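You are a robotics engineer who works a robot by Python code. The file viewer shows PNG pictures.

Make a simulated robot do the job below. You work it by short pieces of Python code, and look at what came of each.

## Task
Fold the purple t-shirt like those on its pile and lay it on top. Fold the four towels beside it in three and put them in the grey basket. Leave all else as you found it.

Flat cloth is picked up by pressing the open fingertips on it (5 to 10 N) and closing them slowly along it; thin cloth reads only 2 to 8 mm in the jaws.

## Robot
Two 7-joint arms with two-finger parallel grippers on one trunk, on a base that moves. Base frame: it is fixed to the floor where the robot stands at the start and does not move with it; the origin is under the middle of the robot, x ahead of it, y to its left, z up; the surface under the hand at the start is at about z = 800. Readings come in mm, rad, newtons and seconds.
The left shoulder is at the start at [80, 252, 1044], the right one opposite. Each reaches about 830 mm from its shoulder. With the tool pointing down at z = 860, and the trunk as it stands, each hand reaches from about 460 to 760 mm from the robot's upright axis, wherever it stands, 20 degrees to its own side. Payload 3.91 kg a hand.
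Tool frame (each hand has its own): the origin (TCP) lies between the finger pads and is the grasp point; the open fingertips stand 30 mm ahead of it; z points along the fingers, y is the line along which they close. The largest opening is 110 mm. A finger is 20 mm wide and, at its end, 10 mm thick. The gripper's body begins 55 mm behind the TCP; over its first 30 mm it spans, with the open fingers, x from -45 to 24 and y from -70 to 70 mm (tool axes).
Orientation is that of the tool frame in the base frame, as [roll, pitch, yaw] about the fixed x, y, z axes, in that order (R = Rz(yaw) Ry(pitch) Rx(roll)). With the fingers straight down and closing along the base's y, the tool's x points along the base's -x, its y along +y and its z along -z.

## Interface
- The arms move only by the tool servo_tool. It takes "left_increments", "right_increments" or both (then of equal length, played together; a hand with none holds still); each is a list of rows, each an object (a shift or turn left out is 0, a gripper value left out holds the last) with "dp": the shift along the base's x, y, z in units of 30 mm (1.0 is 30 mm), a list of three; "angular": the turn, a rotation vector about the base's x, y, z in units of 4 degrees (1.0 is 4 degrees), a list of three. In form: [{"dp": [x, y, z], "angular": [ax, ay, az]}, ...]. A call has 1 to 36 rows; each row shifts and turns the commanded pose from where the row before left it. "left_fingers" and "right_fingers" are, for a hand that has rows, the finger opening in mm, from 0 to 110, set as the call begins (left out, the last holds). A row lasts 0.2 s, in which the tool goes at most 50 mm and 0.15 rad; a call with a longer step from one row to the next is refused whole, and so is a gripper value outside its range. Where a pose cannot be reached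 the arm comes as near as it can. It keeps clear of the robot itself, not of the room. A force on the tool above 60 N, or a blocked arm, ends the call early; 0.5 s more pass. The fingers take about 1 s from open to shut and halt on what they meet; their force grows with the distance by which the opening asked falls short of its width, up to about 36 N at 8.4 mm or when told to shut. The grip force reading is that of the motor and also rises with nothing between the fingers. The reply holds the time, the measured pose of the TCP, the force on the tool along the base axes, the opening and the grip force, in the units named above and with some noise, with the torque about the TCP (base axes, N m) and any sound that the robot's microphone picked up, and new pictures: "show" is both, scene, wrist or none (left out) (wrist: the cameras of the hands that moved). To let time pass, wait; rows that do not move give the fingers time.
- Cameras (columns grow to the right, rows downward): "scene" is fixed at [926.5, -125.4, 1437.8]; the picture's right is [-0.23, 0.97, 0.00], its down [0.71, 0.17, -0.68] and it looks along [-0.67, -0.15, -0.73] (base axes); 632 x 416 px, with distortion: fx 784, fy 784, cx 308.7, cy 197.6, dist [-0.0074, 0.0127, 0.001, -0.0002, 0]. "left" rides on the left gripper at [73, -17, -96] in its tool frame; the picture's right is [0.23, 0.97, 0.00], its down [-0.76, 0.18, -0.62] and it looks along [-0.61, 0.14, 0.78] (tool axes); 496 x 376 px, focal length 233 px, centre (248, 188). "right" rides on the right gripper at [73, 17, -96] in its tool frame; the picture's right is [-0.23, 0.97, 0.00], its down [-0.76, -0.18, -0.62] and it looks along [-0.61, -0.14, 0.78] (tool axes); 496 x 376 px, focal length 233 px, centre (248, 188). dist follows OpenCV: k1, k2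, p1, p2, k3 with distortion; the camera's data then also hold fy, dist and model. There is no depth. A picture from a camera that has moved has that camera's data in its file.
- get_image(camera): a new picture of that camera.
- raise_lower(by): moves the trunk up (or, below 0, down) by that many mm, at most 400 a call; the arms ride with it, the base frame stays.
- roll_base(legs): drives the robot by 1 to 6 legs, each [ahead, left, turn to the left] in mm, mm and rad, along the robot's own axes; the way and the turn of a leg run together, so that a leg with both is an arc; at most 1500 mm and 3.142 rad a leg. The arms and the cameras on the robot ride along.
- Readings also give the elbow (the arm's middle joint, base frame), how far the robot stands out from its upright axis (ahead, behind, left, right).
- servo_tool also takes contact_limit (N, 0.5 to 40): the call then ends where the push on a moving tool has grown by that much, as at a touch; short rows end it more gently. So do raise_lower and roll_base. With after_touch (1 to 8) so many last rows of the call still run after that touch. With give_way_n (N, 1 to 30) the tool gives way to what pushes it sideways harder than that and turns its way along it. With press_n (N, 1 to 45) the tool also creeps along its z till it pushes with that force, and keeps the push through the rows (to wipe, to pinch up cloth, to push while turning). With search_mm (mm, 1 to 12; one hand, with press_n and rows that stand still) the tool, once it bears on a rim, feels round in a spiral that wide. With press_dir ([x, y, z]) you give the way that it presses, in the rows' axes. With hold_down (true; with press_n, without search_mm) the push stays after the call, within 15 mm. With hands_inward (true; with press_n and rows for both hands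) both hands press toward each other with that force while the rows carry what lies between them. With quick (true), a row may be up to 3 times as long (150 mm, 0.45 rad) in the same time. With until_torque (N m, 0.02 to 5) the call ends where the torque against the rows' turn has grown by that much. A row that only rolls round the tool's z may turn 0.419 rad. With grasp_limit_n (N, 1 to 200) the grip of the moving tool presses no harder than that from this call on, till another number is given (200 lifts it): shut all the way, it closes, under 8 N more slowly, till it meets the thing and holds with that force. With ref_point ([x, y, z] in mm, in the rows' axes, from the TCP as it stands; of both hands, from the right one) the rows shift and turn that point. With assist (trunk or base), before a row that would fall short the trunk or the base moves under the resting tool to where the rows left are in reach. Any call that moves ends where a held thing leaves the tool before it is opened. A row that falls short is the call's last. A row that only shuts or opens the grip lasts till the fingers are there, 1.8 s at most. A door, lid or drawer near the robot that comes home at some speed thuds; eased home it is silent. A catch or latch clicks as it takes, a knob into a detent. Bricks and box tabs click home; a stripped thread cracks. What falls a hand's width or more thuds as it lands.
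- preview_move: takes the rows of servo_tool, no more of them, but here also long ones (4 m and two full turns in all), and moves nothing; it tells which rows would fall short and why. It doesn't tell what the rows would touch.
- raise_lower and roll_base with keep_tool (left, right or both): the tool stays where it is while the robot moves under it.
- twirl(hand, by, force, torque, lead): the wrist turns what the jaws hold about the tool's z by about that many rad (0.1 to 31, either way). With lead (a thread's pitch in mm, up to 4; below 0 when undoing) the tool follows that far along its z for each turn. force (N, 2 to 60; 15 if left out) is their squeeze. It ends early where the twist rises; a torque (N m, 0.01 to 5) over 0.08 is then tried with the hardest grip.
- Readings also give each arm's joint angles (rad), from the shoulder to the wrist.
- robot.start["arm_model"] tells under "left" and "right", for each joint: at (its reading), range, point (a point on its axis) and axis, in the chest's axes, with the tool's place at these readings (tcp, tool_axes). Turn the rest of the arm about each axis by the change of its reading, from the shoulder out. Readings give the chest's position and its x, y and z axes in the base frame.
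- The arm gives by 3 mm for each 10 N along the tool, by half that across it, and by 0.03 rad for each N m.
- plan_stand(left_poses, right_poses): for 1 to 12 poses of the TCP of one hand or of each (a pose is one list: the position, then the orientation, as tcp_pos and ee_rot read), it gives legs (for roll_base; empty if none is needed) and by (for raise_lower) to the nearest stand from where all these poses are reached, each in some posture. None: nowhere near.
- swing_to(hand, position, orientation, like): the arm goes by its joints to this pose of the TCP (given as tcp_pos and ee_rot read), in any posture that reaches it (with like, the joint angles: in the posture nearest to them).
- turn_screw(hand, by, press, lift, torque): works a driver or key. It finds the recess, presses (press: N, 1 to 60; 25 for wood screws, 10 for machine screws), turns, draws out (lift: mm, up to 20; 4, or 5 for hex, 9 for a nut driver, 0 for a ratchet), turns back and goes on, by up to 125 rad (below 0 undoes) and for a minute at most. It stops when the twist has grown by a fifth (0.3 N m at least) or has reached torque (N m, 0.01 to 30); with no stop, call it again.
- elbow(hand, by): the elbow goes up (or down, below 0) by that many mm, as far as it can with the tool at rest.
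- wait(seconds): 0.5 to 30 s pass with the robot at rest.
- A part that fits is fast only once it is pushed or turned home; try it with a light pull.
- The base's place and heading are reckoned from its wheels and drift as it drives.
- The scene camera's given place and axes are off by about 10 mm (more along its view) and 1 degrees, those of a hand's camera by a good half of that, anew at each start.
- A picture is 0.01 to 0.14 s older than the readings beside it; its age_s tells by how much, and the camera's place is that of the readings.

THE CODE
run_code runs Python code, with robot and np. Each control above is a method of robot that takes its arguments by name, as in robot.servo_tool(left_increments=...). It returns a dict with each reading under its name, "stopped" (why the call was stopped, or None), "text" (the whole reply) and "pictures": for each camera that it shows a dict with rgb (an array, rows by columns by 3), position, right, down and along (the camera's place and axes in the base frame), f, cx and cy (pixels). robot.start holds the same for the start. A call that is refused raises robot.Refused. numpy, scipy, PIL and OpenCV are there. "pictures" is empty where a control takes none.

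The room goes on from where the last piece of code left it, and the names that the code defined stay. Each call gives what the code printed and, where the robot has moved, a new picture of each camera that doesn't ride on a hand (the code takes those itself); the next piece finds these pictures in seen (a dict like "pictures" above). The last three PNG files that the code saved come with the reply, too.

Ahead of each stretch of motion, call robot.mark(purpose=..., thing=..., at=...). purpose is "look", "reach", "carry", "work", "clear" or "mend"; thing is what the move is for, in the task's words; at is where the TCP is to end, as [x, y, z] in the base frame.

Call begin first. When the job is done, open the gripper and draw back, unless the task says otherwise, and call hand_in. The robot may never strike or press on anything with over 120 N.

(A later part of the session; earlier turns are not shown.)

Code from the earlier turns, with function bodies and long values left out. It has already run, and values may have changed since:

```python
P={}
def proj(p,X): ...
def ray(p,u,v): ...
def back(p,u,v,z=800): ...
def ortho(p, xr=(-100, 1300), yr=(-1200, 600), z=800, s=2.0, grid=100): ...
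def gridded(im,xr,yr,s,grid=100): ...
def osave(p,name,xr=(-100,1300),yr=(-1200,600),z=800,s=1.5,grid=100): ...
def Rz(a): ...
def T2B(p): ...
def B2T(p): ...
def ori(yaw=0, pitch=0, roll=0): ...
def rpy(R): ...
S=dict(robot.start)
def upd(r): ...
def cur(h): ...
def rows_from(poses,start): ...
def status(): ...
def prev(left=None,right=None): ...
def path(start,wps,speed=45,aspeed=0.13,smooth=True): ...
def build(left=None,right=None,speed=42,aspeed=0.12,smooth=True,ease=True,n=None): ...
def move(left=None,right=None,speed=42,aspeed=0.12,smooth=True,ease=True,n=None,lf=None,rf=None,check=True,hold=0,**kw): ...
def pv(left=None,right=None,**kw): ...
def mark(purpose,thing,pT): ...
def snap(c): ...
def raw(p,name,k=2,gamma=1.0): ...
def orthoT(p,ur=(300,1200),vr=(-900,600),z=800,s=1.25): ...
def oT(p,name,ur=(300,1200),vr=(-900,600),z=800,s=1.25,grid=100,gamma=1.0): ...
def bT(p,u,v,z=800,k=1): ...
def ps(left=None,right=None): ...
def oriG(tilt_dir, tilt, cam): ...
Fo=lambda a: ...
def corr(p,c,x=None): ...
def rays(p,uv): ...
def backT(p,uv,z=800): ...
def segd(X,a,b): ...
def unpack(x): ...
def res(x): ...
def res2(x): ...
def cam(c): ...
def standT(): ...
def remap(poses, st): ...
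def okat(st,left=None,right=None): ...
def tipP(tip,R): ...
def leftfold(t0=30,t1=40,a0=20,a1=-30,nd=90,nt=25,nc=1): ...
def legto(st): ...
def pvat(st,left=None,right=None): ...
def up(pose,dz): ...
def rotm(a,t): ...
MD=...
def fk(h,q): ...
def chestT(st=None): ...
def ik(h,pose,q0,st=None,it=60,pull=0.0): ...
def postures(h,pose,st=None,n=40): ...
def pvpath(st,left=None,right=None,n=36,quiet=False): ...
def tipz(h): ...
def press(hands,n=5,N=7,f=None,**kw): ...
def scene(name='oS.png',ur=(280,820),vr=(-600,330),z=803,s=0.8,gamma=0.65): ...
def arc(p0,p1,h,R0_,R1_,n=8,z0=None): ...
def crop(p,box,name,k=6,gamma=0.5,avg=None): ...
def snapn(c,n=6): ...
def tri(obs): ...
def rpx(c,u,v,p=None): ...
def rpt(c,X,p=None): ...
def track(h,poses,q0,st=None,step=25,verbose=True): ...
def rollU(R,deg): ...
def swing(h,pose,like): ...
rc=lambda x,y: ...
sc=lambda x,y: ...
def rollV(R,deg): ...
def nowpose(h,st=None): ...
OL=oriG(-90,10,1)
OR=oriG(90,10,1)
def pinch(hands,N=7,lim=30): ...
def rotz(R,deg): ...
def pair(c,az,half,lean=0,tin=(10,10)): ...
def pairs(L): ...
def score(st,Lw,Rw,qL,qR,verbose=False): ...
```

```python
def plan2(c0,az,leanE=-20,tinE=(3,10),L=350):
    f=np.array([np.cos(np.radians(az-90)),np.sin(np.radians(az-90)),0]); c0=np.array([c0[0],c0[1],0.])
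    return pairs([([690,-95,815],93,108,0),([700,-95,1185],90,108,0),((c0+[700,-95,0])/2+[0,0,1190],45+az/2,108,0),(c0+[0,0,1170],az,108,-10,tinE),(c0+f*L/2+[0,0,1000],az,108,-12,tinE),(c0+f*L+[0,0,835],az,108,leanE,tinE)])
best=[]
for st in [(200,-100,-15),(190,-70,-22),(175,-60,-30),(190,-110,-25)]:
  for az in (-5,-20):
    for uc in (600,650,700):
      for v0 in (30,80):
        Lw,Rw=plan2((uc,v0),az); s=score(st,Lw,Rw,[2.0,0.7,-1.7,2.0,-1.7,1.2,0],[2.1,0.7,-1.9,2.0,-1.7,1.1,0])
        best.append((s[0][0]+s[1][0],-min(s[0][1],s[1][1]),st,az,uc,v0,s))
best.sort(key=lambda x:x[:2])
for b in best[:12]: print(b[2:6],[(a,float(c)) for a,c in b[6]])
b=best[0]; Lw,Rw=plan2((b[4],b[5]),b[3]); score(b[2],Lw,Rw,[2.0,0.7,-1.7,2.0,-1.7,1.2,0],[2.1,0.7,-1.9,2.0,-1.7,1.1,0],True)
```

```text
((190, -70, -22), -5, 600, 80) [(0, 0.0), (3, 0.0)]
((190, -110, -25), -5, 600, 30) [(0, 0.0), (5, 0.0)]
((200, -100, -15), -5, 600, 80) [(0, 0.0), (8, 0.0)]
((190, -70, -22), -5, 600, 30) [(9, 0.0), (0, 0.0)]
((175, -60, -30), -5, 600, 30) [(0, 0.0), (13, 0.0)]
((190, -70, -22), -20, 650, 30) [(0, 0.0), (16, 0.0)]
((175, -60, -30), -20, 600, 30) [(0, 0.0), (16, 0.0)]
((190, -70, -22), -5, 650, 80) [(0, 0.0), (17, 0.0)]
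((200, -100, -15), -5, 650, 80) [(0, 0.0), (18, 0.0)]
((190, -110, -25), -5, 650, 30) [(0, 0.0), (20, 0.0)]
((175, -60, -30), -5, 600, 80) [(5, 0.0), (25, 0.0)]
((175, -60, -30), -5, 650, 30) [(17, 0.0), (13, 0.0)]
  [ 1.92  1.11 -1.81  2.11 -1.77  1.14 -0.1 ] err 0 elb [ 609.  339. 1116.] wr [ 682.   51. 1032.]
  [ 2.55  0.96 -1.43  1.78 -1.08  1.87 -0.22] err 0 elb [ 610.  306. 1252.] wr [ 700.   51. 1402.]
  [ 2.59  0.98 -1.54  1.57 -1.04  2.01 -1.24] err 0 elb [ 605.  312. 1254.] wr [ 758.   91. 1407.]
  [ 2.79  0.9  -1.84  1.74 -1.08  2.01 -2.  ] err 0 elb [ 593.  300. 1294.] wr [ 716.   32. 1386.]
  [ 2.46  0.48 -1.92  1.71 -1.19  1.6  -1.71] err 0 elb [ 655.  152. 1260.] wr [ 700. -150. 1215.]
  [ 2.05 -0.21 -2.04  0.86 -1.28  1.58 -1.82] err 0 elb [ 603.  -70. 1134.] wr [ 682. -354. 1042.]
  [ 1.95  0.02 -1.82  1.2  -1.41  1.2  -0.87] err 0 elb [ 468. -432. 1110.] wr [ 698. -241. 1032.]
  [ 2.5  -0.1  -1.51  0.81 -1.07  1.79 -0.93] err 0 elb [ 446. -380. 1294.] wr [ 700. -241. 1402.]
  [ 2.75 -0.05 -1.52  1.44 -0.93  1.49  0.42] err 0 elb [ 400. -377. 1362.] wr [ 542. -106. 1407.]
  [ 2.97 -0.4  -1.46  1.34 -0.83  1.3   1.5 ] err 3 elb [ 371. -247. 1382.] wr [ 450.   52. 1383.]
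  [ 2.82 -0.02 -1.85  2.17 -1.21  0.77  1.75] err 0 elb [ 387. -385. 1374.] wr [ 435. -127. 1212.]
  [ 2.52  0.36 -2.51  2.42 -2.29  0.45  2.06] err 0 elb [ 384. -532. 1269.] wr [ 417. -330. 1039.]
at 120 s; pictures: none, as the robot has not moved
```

```python
def pair(c,az,half,lean=0,tin=(10,10)):
    e=np.array([np.cos(np.radians(az)),np.sin(np.radians(az)),0]); c=np.asarray(c,float)
    ll,lr=lean if isinstance(lean,tuple) else (lean,lean)
    Lo=rotz(rollV(oriG(-90,tin[0],1),ll),az-90); Ro=rotz(rollV(oriG(90,tin[1],1),lr),az-90)
    return tipP(c+half*e,Lo),tipP(c-half*e,Ro)
def plan2(c0,az,L=350):
    f=np.array([np.cos(np.radians(az-90)),np.sin(np.radians(az-90)),0]); c0=np.array([c0[0],c0[1],0.])
    return pairs([([690,-95,900],93,108,0),([690,-95,815],93,108,0),([720,-95,1185],90,108,5,(14,14)),((c0+[720,-95,0])/2+[0,0,1190],45+az/2,108,(0,-10),(12,14)),(c0+[0,0,1170],az,108,(-10,-30),(2,12)),(c0+f*L/2+[0,0,1000],az,108,(-12,-28),(2,8)),(c0+f*L+[0,0,835],az,108,(-18,-28),(2,5))])
for st in [(200,-80,-18),(205,-90,-15),(190,-75,-22)]:
  for uc,v0 in ((620,75),(640,90)):
    Lw,Rw=plan2((uc,v0),-5); s=score(st,Lw,Rw,[2.0,0.7,-1.5,2.0,-1.7,1.2,0],[2.1,0.7,-1.8,2.0,-1.7,1.1,0]); print(st,uc,v0,[(a,float(c)) for a,c in s])
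    print(pvpath(st,Lw,Rw,quiet=True))
Lw,Rw=plan2((620,75),-5); score((200,-80,-18),Lw,Rw,[2.0,0.7,-1.5,2.0,-1.7,1.2,0],[2.1,0.7,-1.8,2.0,-1.7,1.1,0],True)
```

```text
(200, -80, -18) 620 75 [(0, 0.0), (0, 0.0)]
left hand would fall short: row 35 (row 35: the arm would meet the other arm; short by 46.0 mm and 0.035 rad; the last pose is in reach with the trunk moved by -150.0 mm; with assist the robot looks for a place from which the rows are in reach)
right hand would fall short: row 21, 22, 23, 24, 25, 26, 27, 28, 29, 30, 31, 32, 33, 34, 35 (row 21: the arm would meet the robot's body; short by 25.0 mm and 0.122 rad; another posture of the arm reaches the last pose; with assist the robot looks for a place from which the rows are in reach)
(200, -80, -18) 640 90 [(0, 0.0), (0, 0.0)]
left hand would fall short: row 35 (row 35: the arm would meet the other arm; short by 32.0 mm and 0.017 rad; the last pose is in reach with the trunk moved by -100.0 mm; with assist the robot looks for a place from which the rows are in reach)
right hand would fall short: row 21, 23, 24, 25, 26, 27, 28, 29, 30, 31, 32, 33, 34, 35 (row 21: the arm would meet the robot's body; short by 15.0 mm and 0.07 rad; another posture of the arm reaches the last pose; with assist the robot looks for a place from which the rows are in reach)
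(205, -90, -15) 620 75 [(0, 0.0), (0, 0.0)]
left hand would fall short: row 35 (row 35: the arm would meet the other arm; short by 11.0 mm and 0.0 rad; no clear posture reaches the last pose from here; it does with the base 100.0 mm ahead and 0.0 to the left; it does with the tool turned by [-0.227, -0.14, -0.052] rad about the base axes; with assist the robot looks for a place from which the rows are in reach)
right hand would fall short: row 19, 21, 22, 23, 24, 25, 26, 27, 28, 29, 30, 31, 32, 33, 34, 35 (row 19: the arm would meet the robot's body; short by 7.0 mm and 0.035 rad; another posture of the arm reaches the last pose; with assist the robot looks for a place from which the rows are in reach)
(205, -90, -15) 640 90 [(0, 0.0), (0, 0.0)]
left hand would fall short: row 34 (row 34: the arm would meet the other arm; short by 33.0 mm and 0.017 rad; the last pose is in reach with the trunk moved by -150.0 mm; with assist the robot looks for a place from which the rows are in reach)
right hand would fall short: row 20, 21, 22, 23, 24, 25, 26, 27, 28, 29, 30, 31, 32, 33, 34 (row 20: the arm would meet the robot's body; short by 34.0 mm and 0.175 rad; another posture of the arm reaches the last pose; with assist the robot looks for a place from which the rows are in reach)
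(190, -75, -22) 620 75 [(0, 0.0), (0, 0.0)]
left hand would fall short: row 35 (row 35: the arm would meet the other arm; short by 12.0 mm and 0.0 rad; another posture of the arm reaches the last pose; with assist the robot looks for a place from which the rows are in reach)
right hand would fall short: row 22, 23, 24, 25, 26, 27, 28, 29, 30, 31, 32, 33, 34, 35 (row 22: the arm would meet the robot's body; short by 10.0 mm and 0.052 rad; another posture of the arm reaches the last pose; with assist the robot looks for a place from which the rows are in reach)
(190, -75, -22) 640 90 [(0, 0.0), (0, 0.0)]
right hand would fall short: row 23, 24, 25, 26, 27, 28, 29 (row 23: the arm would meet the robot's body; short by 13.0 mm and 0.07 rad; another posture of the arm reaches the last pose; with assist the robot looks for a place from which the rows are in reach)
  [ 1.97  1.08 -1.58  2.15 -1.61  1.36 -0.13] err 0 elb [ 598.  348. 1131.] wr [ 682.   51. 1117.]
  [ 1.82  1.05 -1.68  2.09 -1.79  1.2  -0.13] err 0 elb [ 600.  341. 1099.] wr [ 682.   51. 1032.]
  [ 2.44  0.93 -1.31  1.78 -1.18  1.82 -0.28] err 0 elb [ 607.  313. 1238.] wr [ 701.   66. 1398.]
  [ 2.53  0.88 -1.5   1.45 -1.05  2.01 -1.33] err 0 elb [ 608.  300. 1257.] wr [ 783.   94. 1405.]
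  [ 2.7   0.81 -1.75  1.66 -1.14  2.01 -2.06] err 0 elb [ 597.  288. 1292.] wr [ 732.   27. 1387.]
  [ 2.39  0.41 -1.84  1.62 -1.25  1.65 -1.76] err 0 elb [ 655.  146. 1247.] wr [ 716. -155. 1215.]
  [ 2.01 -0.28 -1.98  0.76 -1.36  1.59 -1.9 ] err 0 elb [ 597.  -71. 1123.] wr [ 699. -351. 1044.]
  [ 2.09  0.16 -1.74  1.41 -1.37  1.29 -0.73] err 0 elb [ 490. -466. 1159.] wr [ 698. -241. 1117.]
  [ 1.96  0.13 -1.82  1.35 -1.46  1.18 -0.75] err 0 elb [ 492. -457. 1112.] wr [ 698. -241. 1032.]
  [ 2.48  0.07 -1.48  1.04 -1.11  1.67 -0.83] err 0 elb [ 467. -427. 1290.] wr [ 701. -256. 1398.]
  [ 2.66  0.07 -1.5   1.5  -0.9   1.42  0.46] err 0 elb [ 439. -416. 1340.] wr [ 576. -146. 1400.]
  [ 2.97 -0.17 -1.58  1.67 -0.88  0.82  1.66] err 0 elb [ 390. -316. 1402.] wr [ 457.  -19. 1356.]
  [ 2.9   0.11 -2.06  2.29 -1.28  0.35  1.78] err 0 elb [ 393. -420. 1387.] wr [ 458. -189. 1192.]
  [ 2.5   0.51 -2.56  2.37 -2.06  0.29  1.76] err 0 elb [ 398. -568. 1254.] wr [ 454. -365. 1028.]
at 120 s; pictures: scene
```

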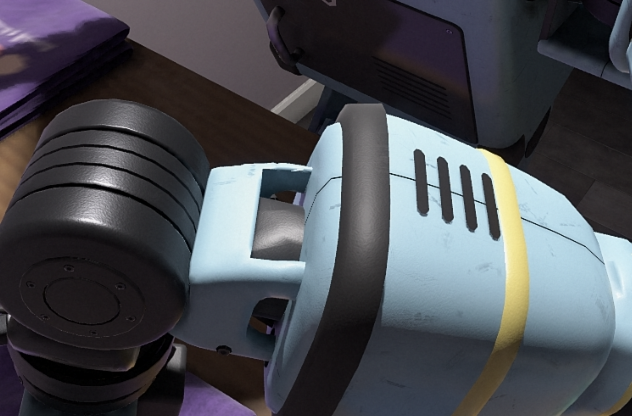

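```python
def spin(pL,pR,c0,c1,ang,n):
    Lw=[];Rw=[]
    for k in range(1,n+1):
        s=k/n; Rr=Rz(np.radians(ang*s)); c=np.r_[np.array(c0)+(np.array(c1)-np.array(c0))*s,0]; o_=np.r_[c0,0]
        Lw.append((Rr@(pL[0]-o_)+c,Rr@pL[1])); Rw.append((Rr@(pR[0]-o_)+c,Rr@pR[1]))
    return Lw,Rw
pL=tipP([890,2,813],ori(135)); pR=tipP([735,-188,813],ori(-135))
Lw,Rw=spin(pL,pR,(812,-93),(670,-115),90,9)
_=pvpath(None,[up(pL,50),pL]+Lw,[up(pR,50),pR]+Rw)
if 'short' not in _:
    mark('reach','folded t-shirt',pL[0])
    move([up(pL,45),pL],[up(pR,45),pR],lf=70,rf=70,speed=32)
    for k in range(3):
        press(('left','right'),n=3,N=4)
        if all(S[h+'_contact_force'][2]>2.5 for h in('left','right')): break
    snapn('left',3); snapn('right',3); raw(P['left'],'left.png',gamma=0.7); raw(P['right'],'right.png',gamma=0.7)
```

```text
left wp rows [ 7  9 12 15 18 21 24 27 30 33 36]
right wp rows [ 7  9 12 15 18 21 24 27 30 33 36]
every row is in reach
press None [('left', array([890.1,   1.2, 814. ]), array([ 0. , -0.3,  3.9]), 70.0, 0.1), ('right', array([ 734.9, -187.2,  812.8]), array([-0.4, -0.2,  3.1]), 69.7, 0.0)]
at 123 s; pictures: scene, left.png, right.png
```

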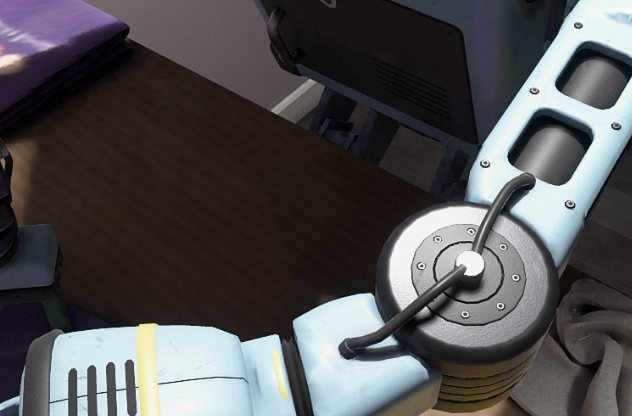

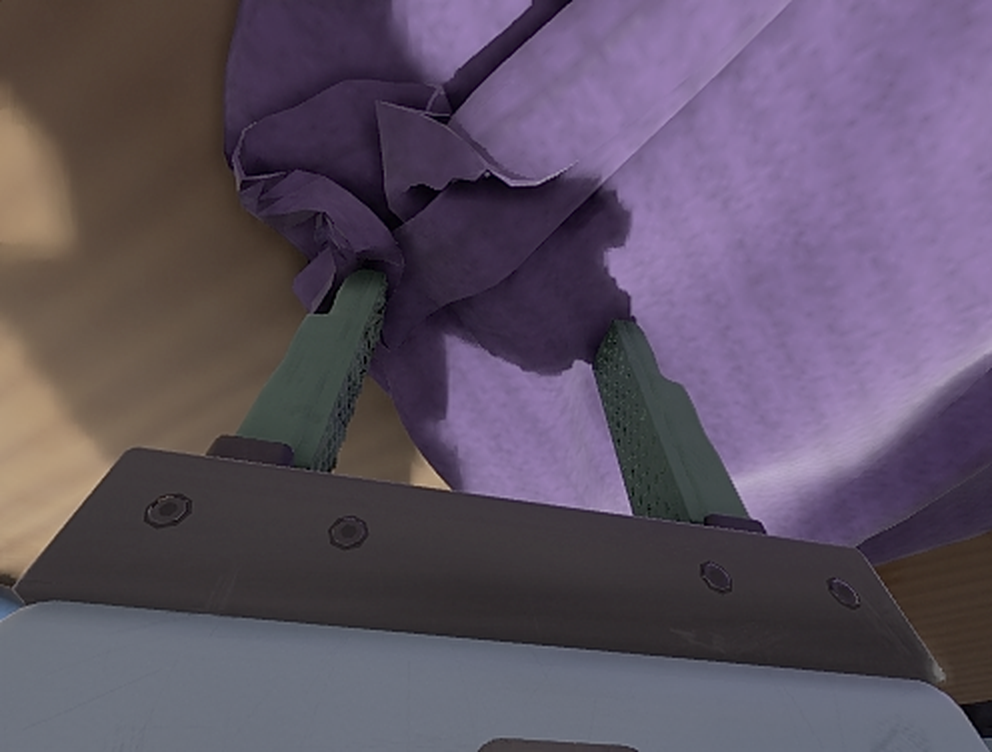

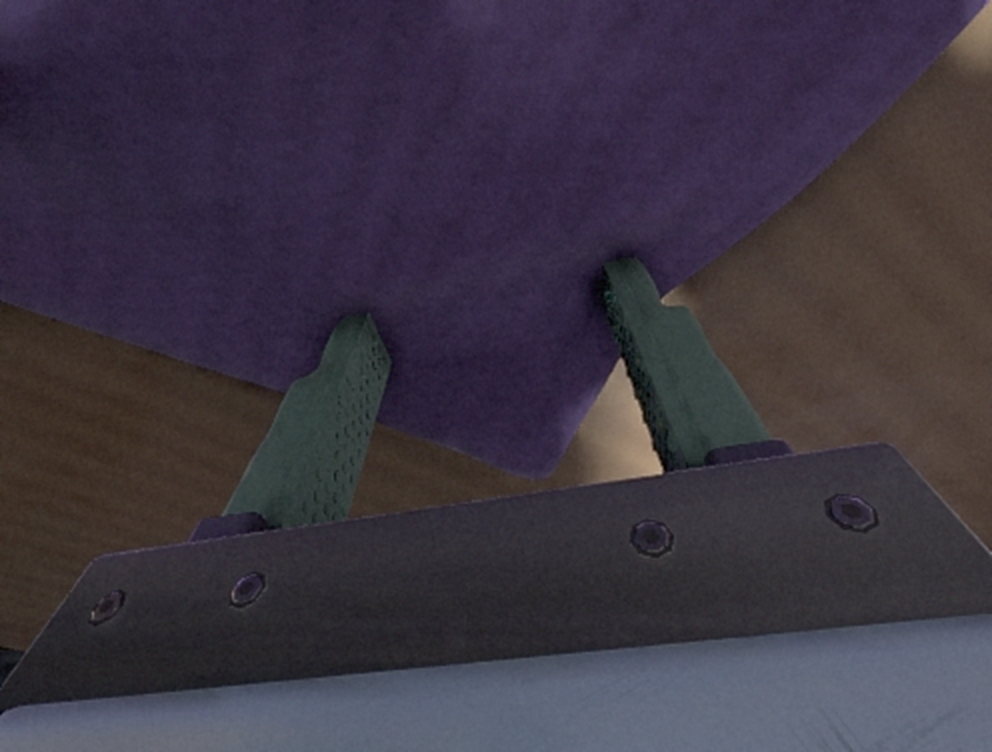

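```python
pL=nowpose('left'); pR=nowpose('right')
Lw,Rw=spin(pL,pR,(812,-93),(788,-97),15,2)
mark('work','folded t-shirt, turn it to match the pile',Lw[-1][0])
move(Lw,Rw,speed=14,aspeed=0.06,press_n=4,press_dir=[0,0,-1]); status()
snapn('left',3); snapn('right',3); raw(P['left'],'left.png',gamma=0.7); raw(P['right'],'right.png',gamma=0.7)
```

```text
t 124.3 stopped None base [193.0, -193.6, -0.395] trunk [-404.0, 111.0] out [680.0, 290.0, 400.0, 450.0]
left T [839.9  13.9 843.3] F [ 1.7 -0.5  3.6] w 70.1 g 0.4 q [1.796, 0.333, -1.511, 1.248, -1.775, 1.484, 0.368] elb [ 629.  236. 1066.]
right T [ 738.3 -207.1  842.4] F [-0.8  1.5  3.2] w 69.7 g 0.0 q [2.15, 0.442, -2.054, 1.758, -1.543, 1.124, 0.25] elb [ 634. -467. 1163.]
at 124 s; pictures: scene, left.png, right.png
```

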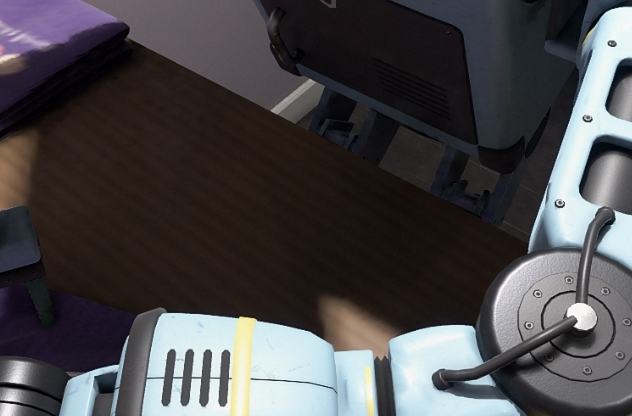

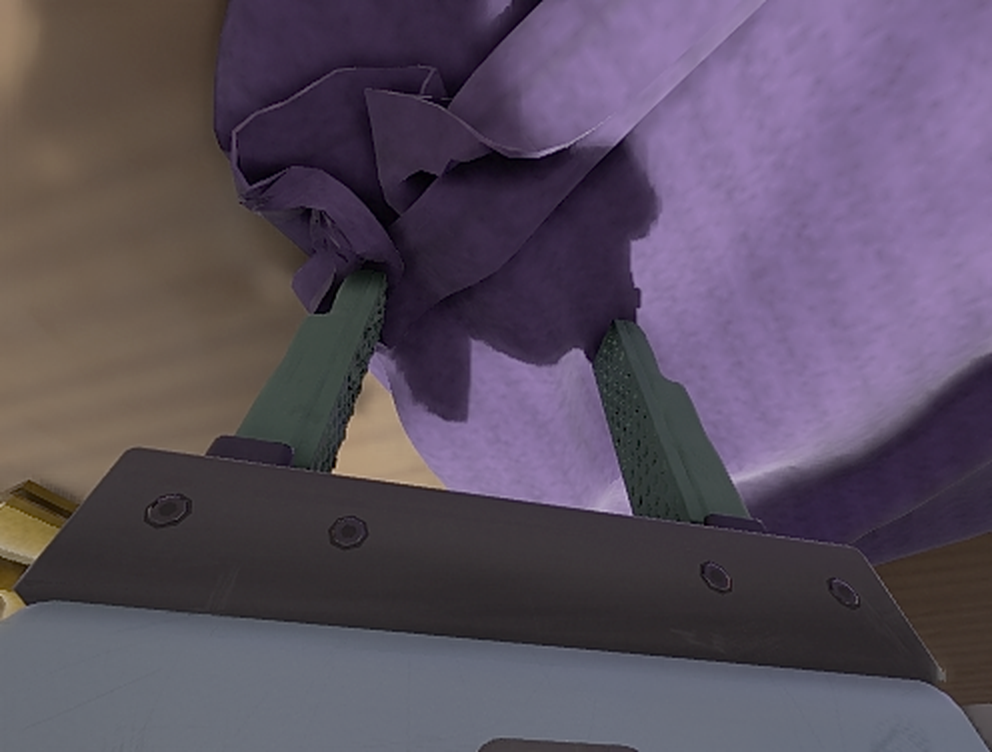

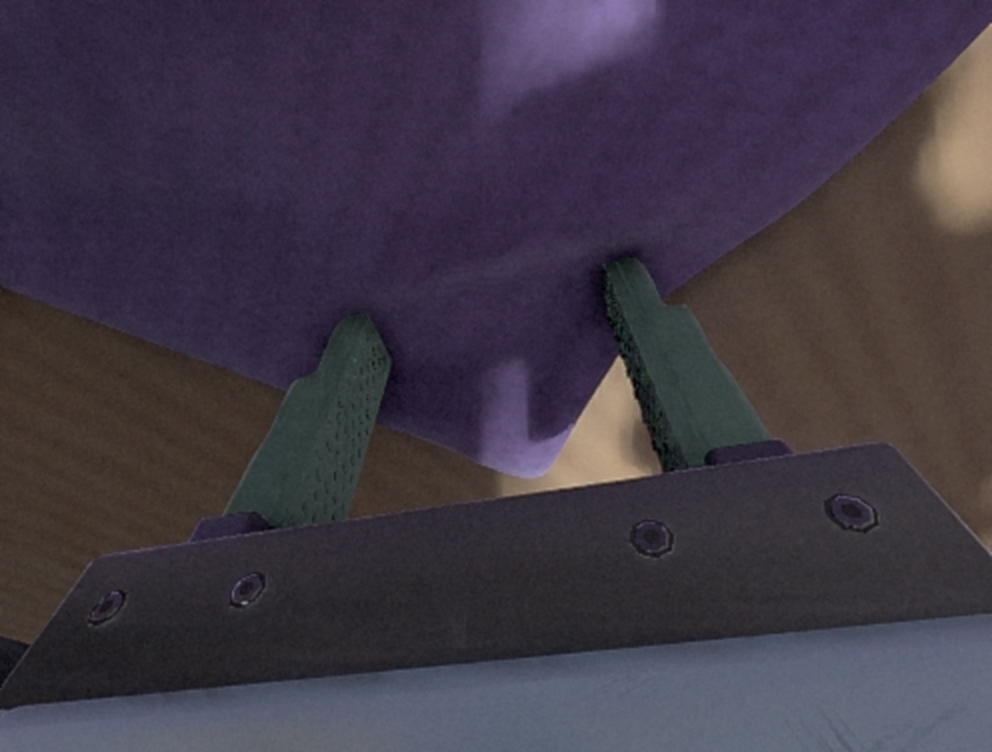

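```python
pL=nowpose('left'); pR=nowpose('right')
Lw,Rw=spin(pL,pR,(788,-97),(665,-115),75,8)
mark('work','folded t-shirt, turn it to match the pile',Lw[-1][0])
move(Lw,Rw,speed=22,aspeed=0.09,press_n=4,press_dir=[0,0,-1]); status()
snapn('left',3); snapn('right',3); raw(P['left'],'left.png',gamma=0.7); raw(P['right'],'right.png',gamma=0.7)
```

```text
t 128.1 stopped None base [193.0, -193.6, -0.395] trunk [-404.0, 111.0] out [560.0, 290.0, 430.0, 430.0]
left T [571.  -35.7 842.4] F [2.  0.4 4.4] w 70.0 g 0.1 q [1.527, 0.443, -1.471, 2.234, -2.011, 1.742, 2.496] elb [588. 271. 991.]
right T [ 758.8 -193.2  841.9] F [-0.3 -0.8  3.5] w 69.7 g 0.1 q [2.1, 0.398, -1.99, 1.655, -1.548, 1.176, -1.101] elb [ 639. -453. 1149.]
at 128 s; pictures: scene, left.png, right.png
```

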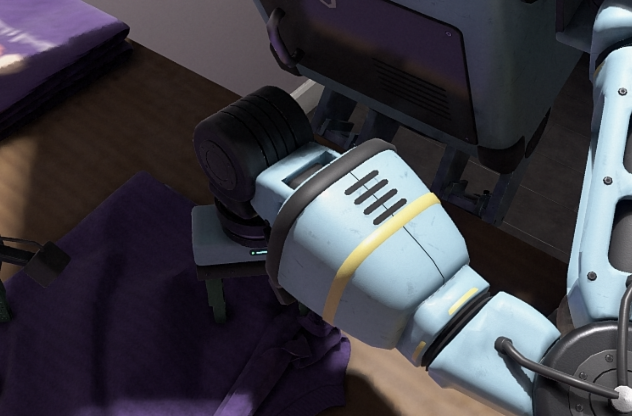

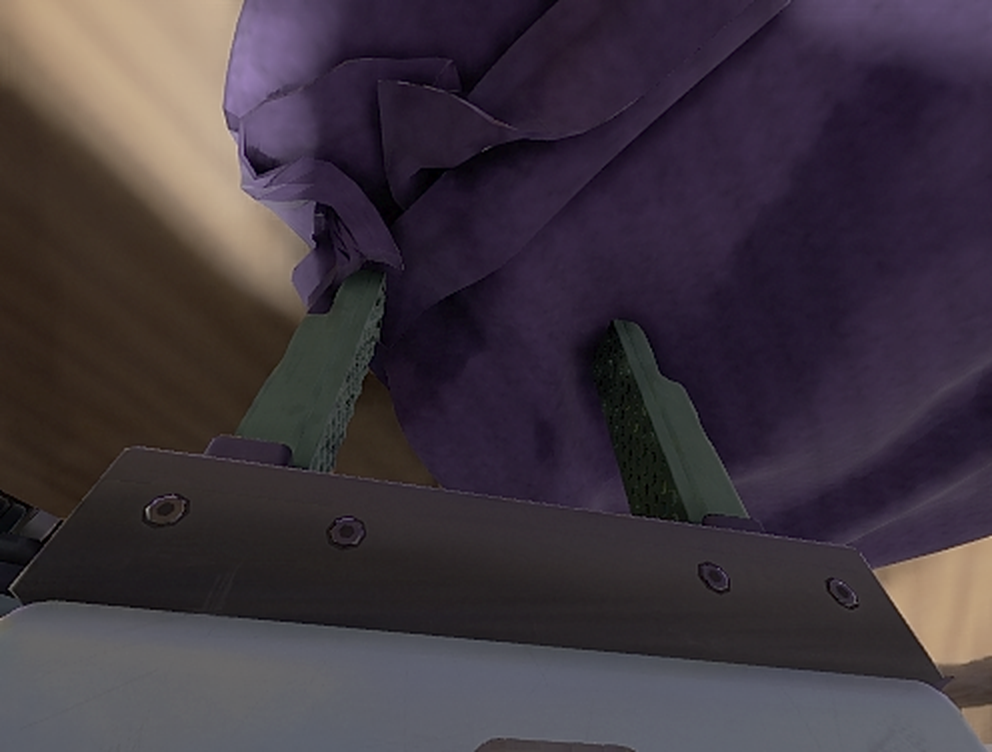

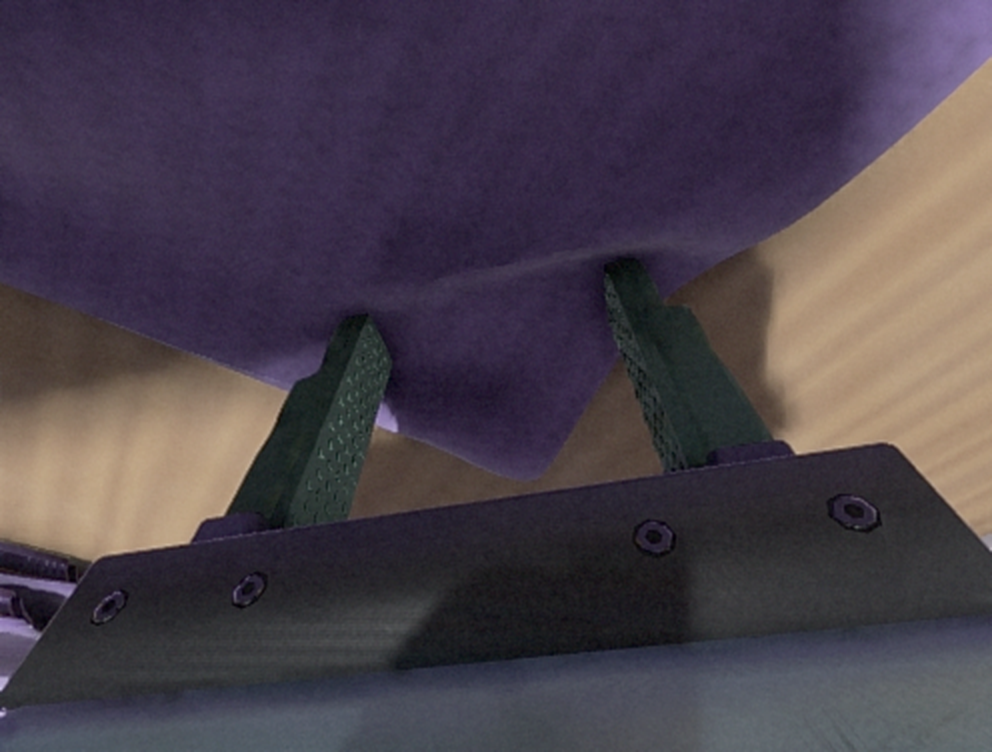

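```python
pL0=nowpose('left'); pR0=nowpose('right')
pL=tipP([748,-30,815],ori(135)); pR=tipP([575,-205,815],ori(-135))
Lw,Rw=spin(pL,pR,(661,-118),(655,-130),87,9)
A=[up(pL0,50),tipP([655,15,875],ori(180)),up(pL,45),pL]; B=[up(pR0,50),tipP([665,-245,875],ori(-90)),up(pR,45),pR]
_=pvpath(None,A+Lw,B+Rw)
if 'short' not in _:
    mark('reach','folded t-shirt',pL[0])
    move(A,B,speed=36,aspeed=0.135)
    for k in range(3):
        press(('left','right'),n=3,N=4)
        if all(S[h+'_contact_force'][2]>2.5 for h in('left','right')): break
    snapn('left',3); snapn('right',3); raw(P['left'],'left.png',gamma=0.7); raw(P['right'],'right.png',gamma=0.7)
```

```text
left wp rows [ 2  9 16 18 20 22 24 26 28 30 32 34 36]
right wp rows [ 2  9 16 18 20 22 24 26 28 30 32 34 36]
every row is in reach
press None [('left', array([747.5, -30.3, 813.1]), array([0.1, 0.5, 3. ]), 70.1, 0.1), ('right', array([ 574.3, -204.2,  812.4]), array([0.1, 0.1, 1.8]), 69.7, 0.1)]
press None [('left', array([747.4, -30.2, 812.7]), array([0.4, 0.4, 3.8]), 70.1, 0.1), ('right', array([ 574. , -204.1,  811. ]), array([ 0.3, -0.2,  3.2]), 69.7, 0.1)]
at 137 s; pictures: scene, left.png, right.png
```

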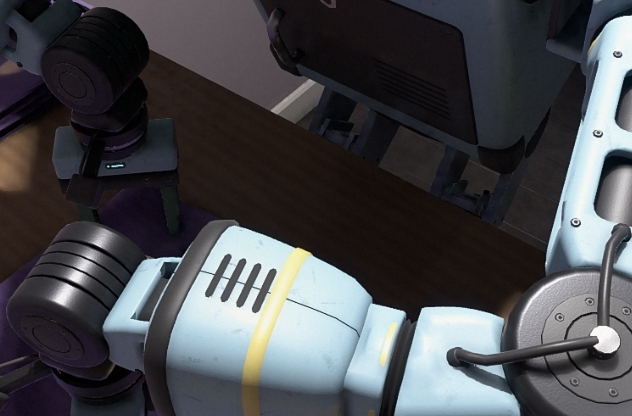

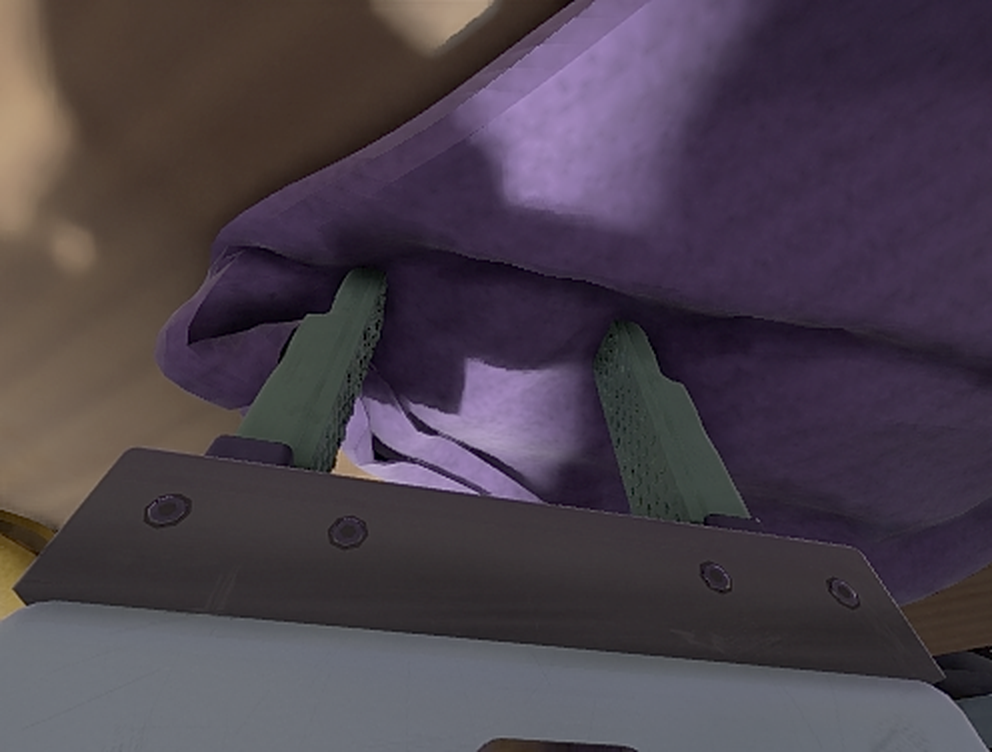

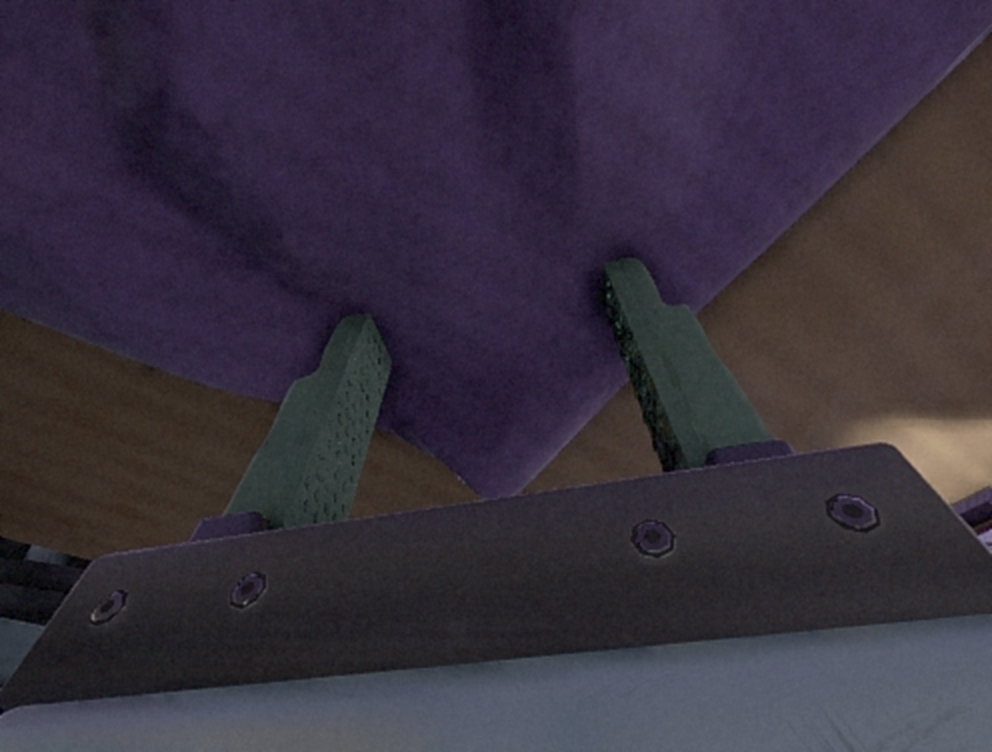

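```python
pL=nowpose('left'); pR=nowpose('right')
Lw,Rw=spin(pL,pR,(661,-118),(650,-130),87,9)
mark('work','folded t-shirt, turn it to match the pile',Lw[-1][0])
move(Lw,Rw,speed=22,aspeed=0.09,press_n=4,press_dir=[0,0,-1]); status()
pL0=nowpose('left'); pR0=nowpose('right')
A=[up(pL0,55),tipP([790,0,1000],ori(150))]; B=[up(pR0,55),tipP([790,-250,1000],ori(-130))]
mark('reach','folded t-shirt, fold edge',[800,-20,845])
move(A,B,lf=60,rf=60); status()
snapn('left',3); snapn('right',3); scene()
oT(cam('left'),'oL.png',ur=(420,900),vr=(-380,120),s=0.55,grid=50,z=825,gamma=0.7); oT(cam('right'),'oR.png',ur=(420,900),vr=(-380,120),s=0.55,grid=50,z=825,gamma=0.7)
```

```text
t 141.0 stopped None base [193.0, -193.6, -0.395] trunk [-404.0, 111.0] out [540.0, 290.0, 430.0, 460.0]
left T [568.1 -38.9 841.7] F [1.8 0.9 3.5] w 70.1 g 0.1 q [1.478, 0.424, -1.431, 2.236, -2.039, 1.791, 2.442] elb [583. 264. 977.]
right T [ 731.3 -221.5  840.3] F [-1.9  0.1  3.6] w 69.9 g 0.3 q [2.15, 0.485, -2.059, 1.794, -1.552, 1.126, -1.018] elb [ 629. -480. 1162.]
t 144.5 stopped None base [193.0, -193.6, -0.395] trunk [-404.0, 111.0] out [640.0, 290.0, 420.0, 470.0]
left T [ 7.8900e+02 -3.0000e-01  1.0284e+03] F [ 0.1  0.3 -0.1] w 59.4 g 0.1 q [2.075, 0.396, -1.4, 1.518, -1.538, 1.768, 0.59] elb [ 631.  257. 1160.]
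right T [ 790.8 -250.1 1029.3] F [-0.2  0.6 -0.1] w 60.1 g 0.1 q [2.487, 0.51, -1.99, 1.604, -1.175, 1.393, 0.11] elb [ 601. -488. 1263.]
at 145 s; pictures: scene, oS.png, oL.png, oR.png
```

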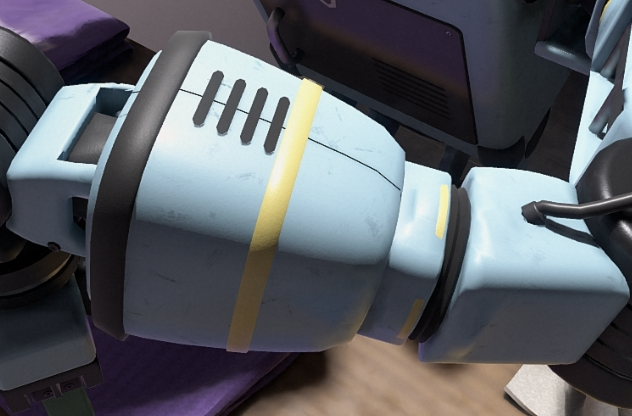

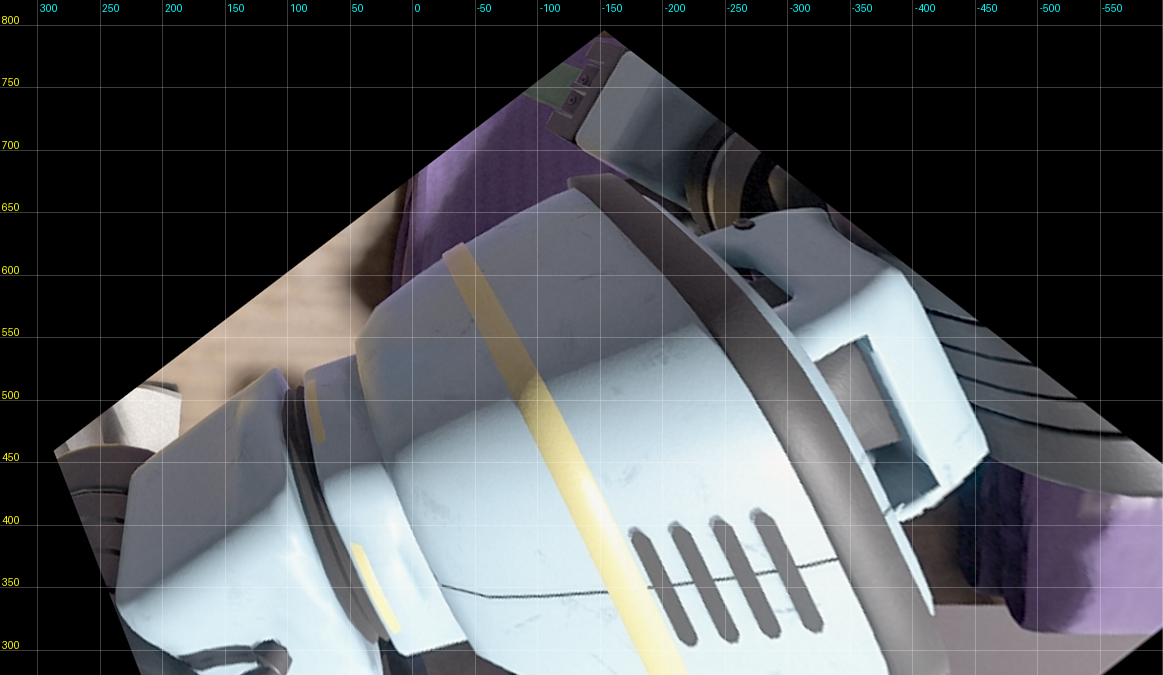

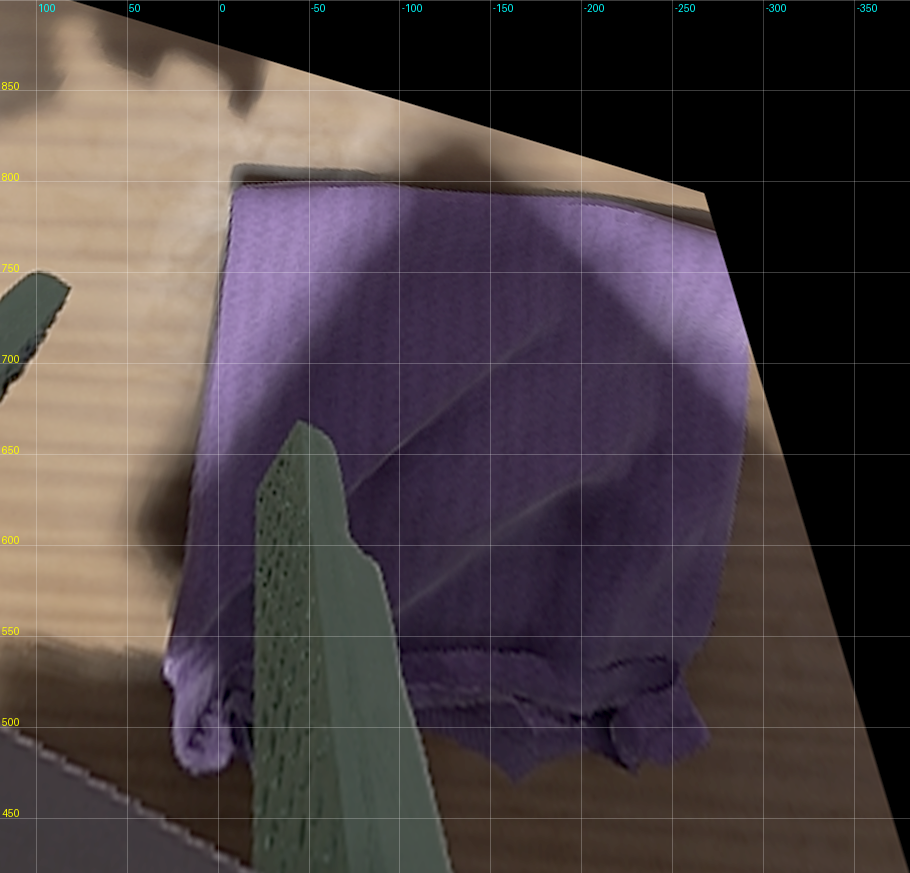

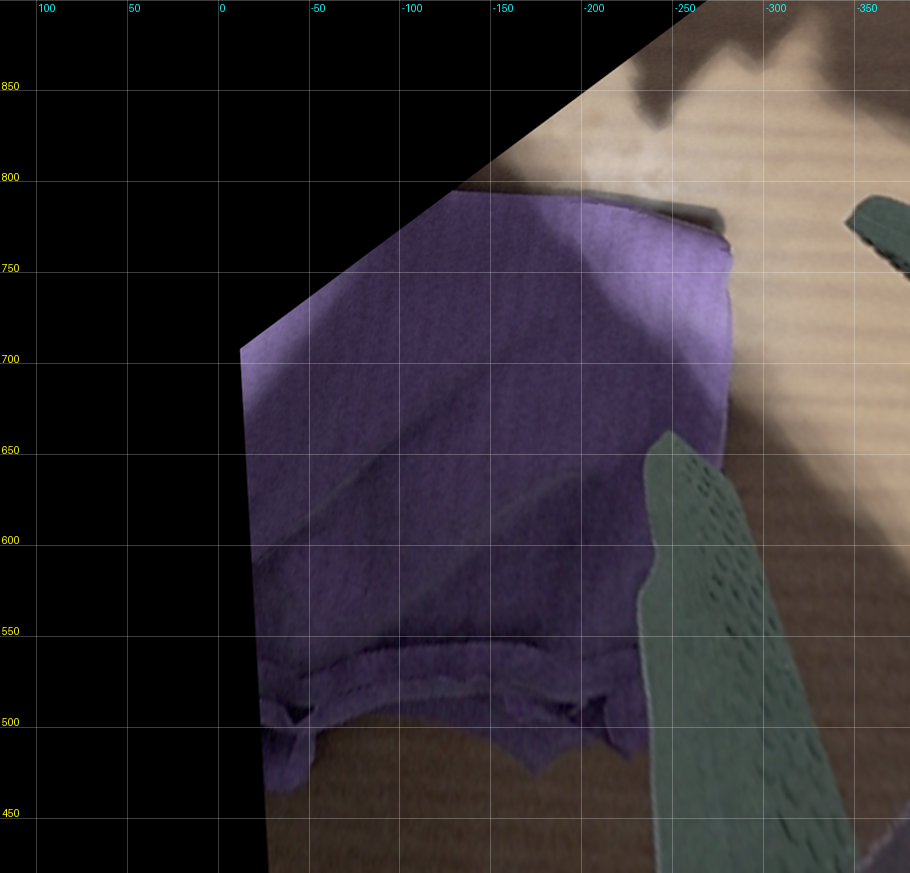

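```python
TIN=(25,-12); HALF=103
def lay(vc=-578,uf=685,zt=838,L=345):
    return pairs([([uf+5,vc,zt+L+25],90,HALF,50,TIN),([uf-25,vc,zt+L-25],90,HALF,50,TIN),([uf-170,vc,zt+175],90,HALF,55,TIN),([uf-L+12,vc,zt+28],90,HALF,62,TIN)])
Lw,Rw=lay()
for STB in [(-60,-350,-10),(-50,-330,-12),(-60,-380,-5)]:
    print(STB,okat(STB,left=Lw),okat(STB,right=Rw))
    for q0 in ([1.2,-0.1,0.0,1.1,-2.6,1.5,0.0],[1.4,0.0,-0.5,1.1,-2.2,1.6,0.0]):
        q,e,pT,pc=ik('right',Rw[0],q0,STB); print(' right'); _=track('right',Rw,q,STB)
    q,e,pT,pc=ik('left',Lw[0],[2.2,0.1,-1.3,1.1,-1.3,1.4,-0.5],STB); print(' left'); _=track('left',Lw,q,STB)
print('hang at this stand'); Lh,Rh=pair([790,-143,1200],90,HALF,50,TIN); _=postures('right',Rh,n=60)
```

```text
(-60, -350, -10) False False
 right
  [ 2.05  0.14 -0.65  0.88 -2.71  1.46 -1.28] err 0 elb [ 279. -695. 1169.] wr [ 525. -635. 1346.]
  [ 1.86  0.24 -0.66  1.21 -2.72  1.55 -1.19] err 0 elb [ 268. -728. 1109.] wr [ 495. -635. 1296.]
  [ 1.29  0.57 -0.63  2.06 -2.84  1.62 -0.91] err 0 elb [ 155. -811.  961.] wr [ 339. -635. 1136.]
  [ 2.36  0.53 -2.57  2.46 -2.86  1.58  0.73] err 54 elb [ 213. -813. 1212.] wr [ 187. -592.  998.]
 right
  [ 2.13  0.21 -0.91  0.88 -2.48  1.4  -1.18] err 0 elb [ 271. -714. 1190.] wr [ 525. -635. 1346.]
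  [ 1.98  0.35 -0.92  1.21 -2.51  1.47 -1.05] err 0 elb [ 258. -756. 1140.] wr [ 495. -635. 1296.]
  [ 1.51  0.74 -0.95  2.06 -2.7   1.52 -0.66] err 0 elb [ 153. -856. 1026.] wr [ 339. -635. 1136.]
  [ 2.36  0.53 -2.57  2.46 -2.86  1.58  0.73] err 54 elb [ 213. -813. 1212.] wr [ 187. -592.  998.]
 left
  [ 2.34  0.17 -1.48  0.98 -1.86  1.02 -0.67] err 0 elb [ 362. -145. 1244.] wr [ 537. -382. 1336.]
  [ 2.3   0.26 -1.54  1.26 -1.98  1.   -0.45] err 0 elb [ 369. -112. 1227.] wr [ 507. -382. 1286.]
  [ 2.12  0.38 -1.71  1.96 -2.57  1.22  0.22] err 0 elb [ 377.  -77. 1165.] wr [ 352. -382. 1127.]
  [ 2.16 -0.12 -2.31  2.19 -2.86  1.65  1.04] err 0 elb [ 357. -234. 1161.] wr [ 176. -382.  960.]
(-50, -330, -12) False False
 right
  [ 2.05  0.13 -0.65  0.88 -2.69  1.45 -1.31] err 0 elb [ 277. -686. 1169.] wr [ 525. -635. 1346.]
  [ 1.86  0.24 -0.65  1.21 -2.7   1.54 -1.22] err 0 elb [ 265. -719. 1108.] wr [ 495. -635. 1296.]
  [ 1.28  0.57 -0.61  2.05 -2.81  1.59 -0.94] err 0 elb [ 146. -800.  960.] wr [ 339. -635. 1136.]
  [ 2.39  0.58 -2.57  2.46 -2.86  1.52  0.67] err 62 elb [ 195. -813. 1218.] wr [ 193. -589. 1006.]
 right
  [ 2.12  0.21 -0.9   0.88 -2.47  1.39 -1.21] err 0 elb [ 269. -705. 1189.] wr [ 525. -635. 1346.]
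  [ 1.97  0.35 -0.91  1.21 -2.49  1.46 -1.08] err 0 elb [ 254. -747. 1139.] wr [ 495. -635. 1296.]
  [ 1.5   0.75 -0.92  2.05 -2.68  1.49 -0.69] err 0 elb [ 142. -845. 1024.] wr [ 339. -635. 1136.]
  [ 2.39  0.58 -2.57  2.46 -2.86  1.52  0.67] err 62 elb [ 195. -813. 1218.] wr [ 193. -589. 1006.]
 left
  [ 2.36  0.19 -1.5   1.04 -1.88  1.04 -0.59] err 0 elb [ 379. -132. 1248.] wr [ 537. -382. 1336.]
  [ 2.31  0.28 -1.56  1.3  -2.    1.03 -0.38] err 0 elb [ 386. -103. 1231.] wr [ 507. -382. 1286.]
  [ 2.14  0.35 -1.73  1.97 -2.56  1.26  0.28] err 0 elb [ 397.  -80. 1172.] wr [ 352. -382. 1127.]
  [ 2.09 -0.12 -2.25  2.16 -2.86  1.71  0.98] err 0 elb [ 372. -227. 1141.] wr [ 176. -382.  960.]
(-60, -380, -5) False False
 right
  [ 2.    0.23 -0.65  1.06 -2.73  1.57 -1.21] err 0 elb [ 302. -725. 1152.] wr [ 525. -635. 1346.]
  [ 1.83  0.32 -0.65  1.35 -2.74  1.65 -1.13] err 0 elb [ 290. -754. 1098.] wr [ 495. -635. 1296.]
  [ 1.26  0.62 -0.63  2.15 -2.86  1.71 -0.83] err 0 elb [ 182. -836.  962.] wr [ 339. -635. 1136.]
  [ 2.29  0.51 -2.57  2.51 -2.86  1.75  0.82] err 45 elb [ 261. -812. 1192.] wr [ 181. -594.  989.]
 right
  [ 2.09  0.33 -0.92  1.06 -2.5   1.5  -1.08] err 0 elb [ 293. -750. 1179.] wr [ 525. -635. 1346.]
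  [ 1.96  0.44 -0.92  1.35 -2.52  1.56 -0.97] err 0 elb [ 280. -786. 1135.] wr [ 495. -635. 1296.]
  [ 1.51  0.81 -0.96  2.15 -2.71  1.61 -0.57] err 0 elb [ 183. -880. 1031.] wr [ 339. -635. 1136.]
  [ 2.29  0.51 -2.57  2.51 -2.86  1.75  0.82] err 45 elb [ 261. -812. 1192.] wr [ 181. -594.  989.]
 left
  [ 2.33  0.1  -1.44  0.91 -1.81  1.   -0.77] err 0 elb [ 343. -162. 1241.] wr [ 537. -382. 1336.]
  [ 2.28  0.21 -1.51  1.21 -1.94  0.97 -0.53] err 0 elb [ 349. -125. 1223.] wr [ 507. -382. 1286.]
  [ 2.1   0.36 -1.68  1.95 -2.56  1.16  0.16] err 0 elb [ 353.  -75. 1159.] wr [ 352. -382. 1127.]
  [ 2.27 -0.22 -2.4   2.21 -2.86  1.57  1.17] err 0 elb [ 333. -255. 1193.] wr [ 176. -382.  960.]
hang at this stand
[ 2.92  0.51 -1.93  2.01 -1.72  1.47 -0.04] margin 0.05 elbowT [ 522. -490. 1369.] elbowC [  97. -391.  294.] wristC [ 206. -104.  314.]
[ 2.42  0.55 -1.36  2.01 -2.01  1.91 -0.18] margin 0.09 elbowT [ 597. -497. 1259.] elbowC [ 214. -400.  228.] wristC [ 206. -104.  314.]
[ 2.32  0.52 -1.24  2.01  1.06 -2.    2.92] margin 0.01 elbowT [ 610. -491. 1235.] elbowC [ 236. -394.  212.] wristC [ 206. -104.  314.]
at 145 s; pictures: scene
```

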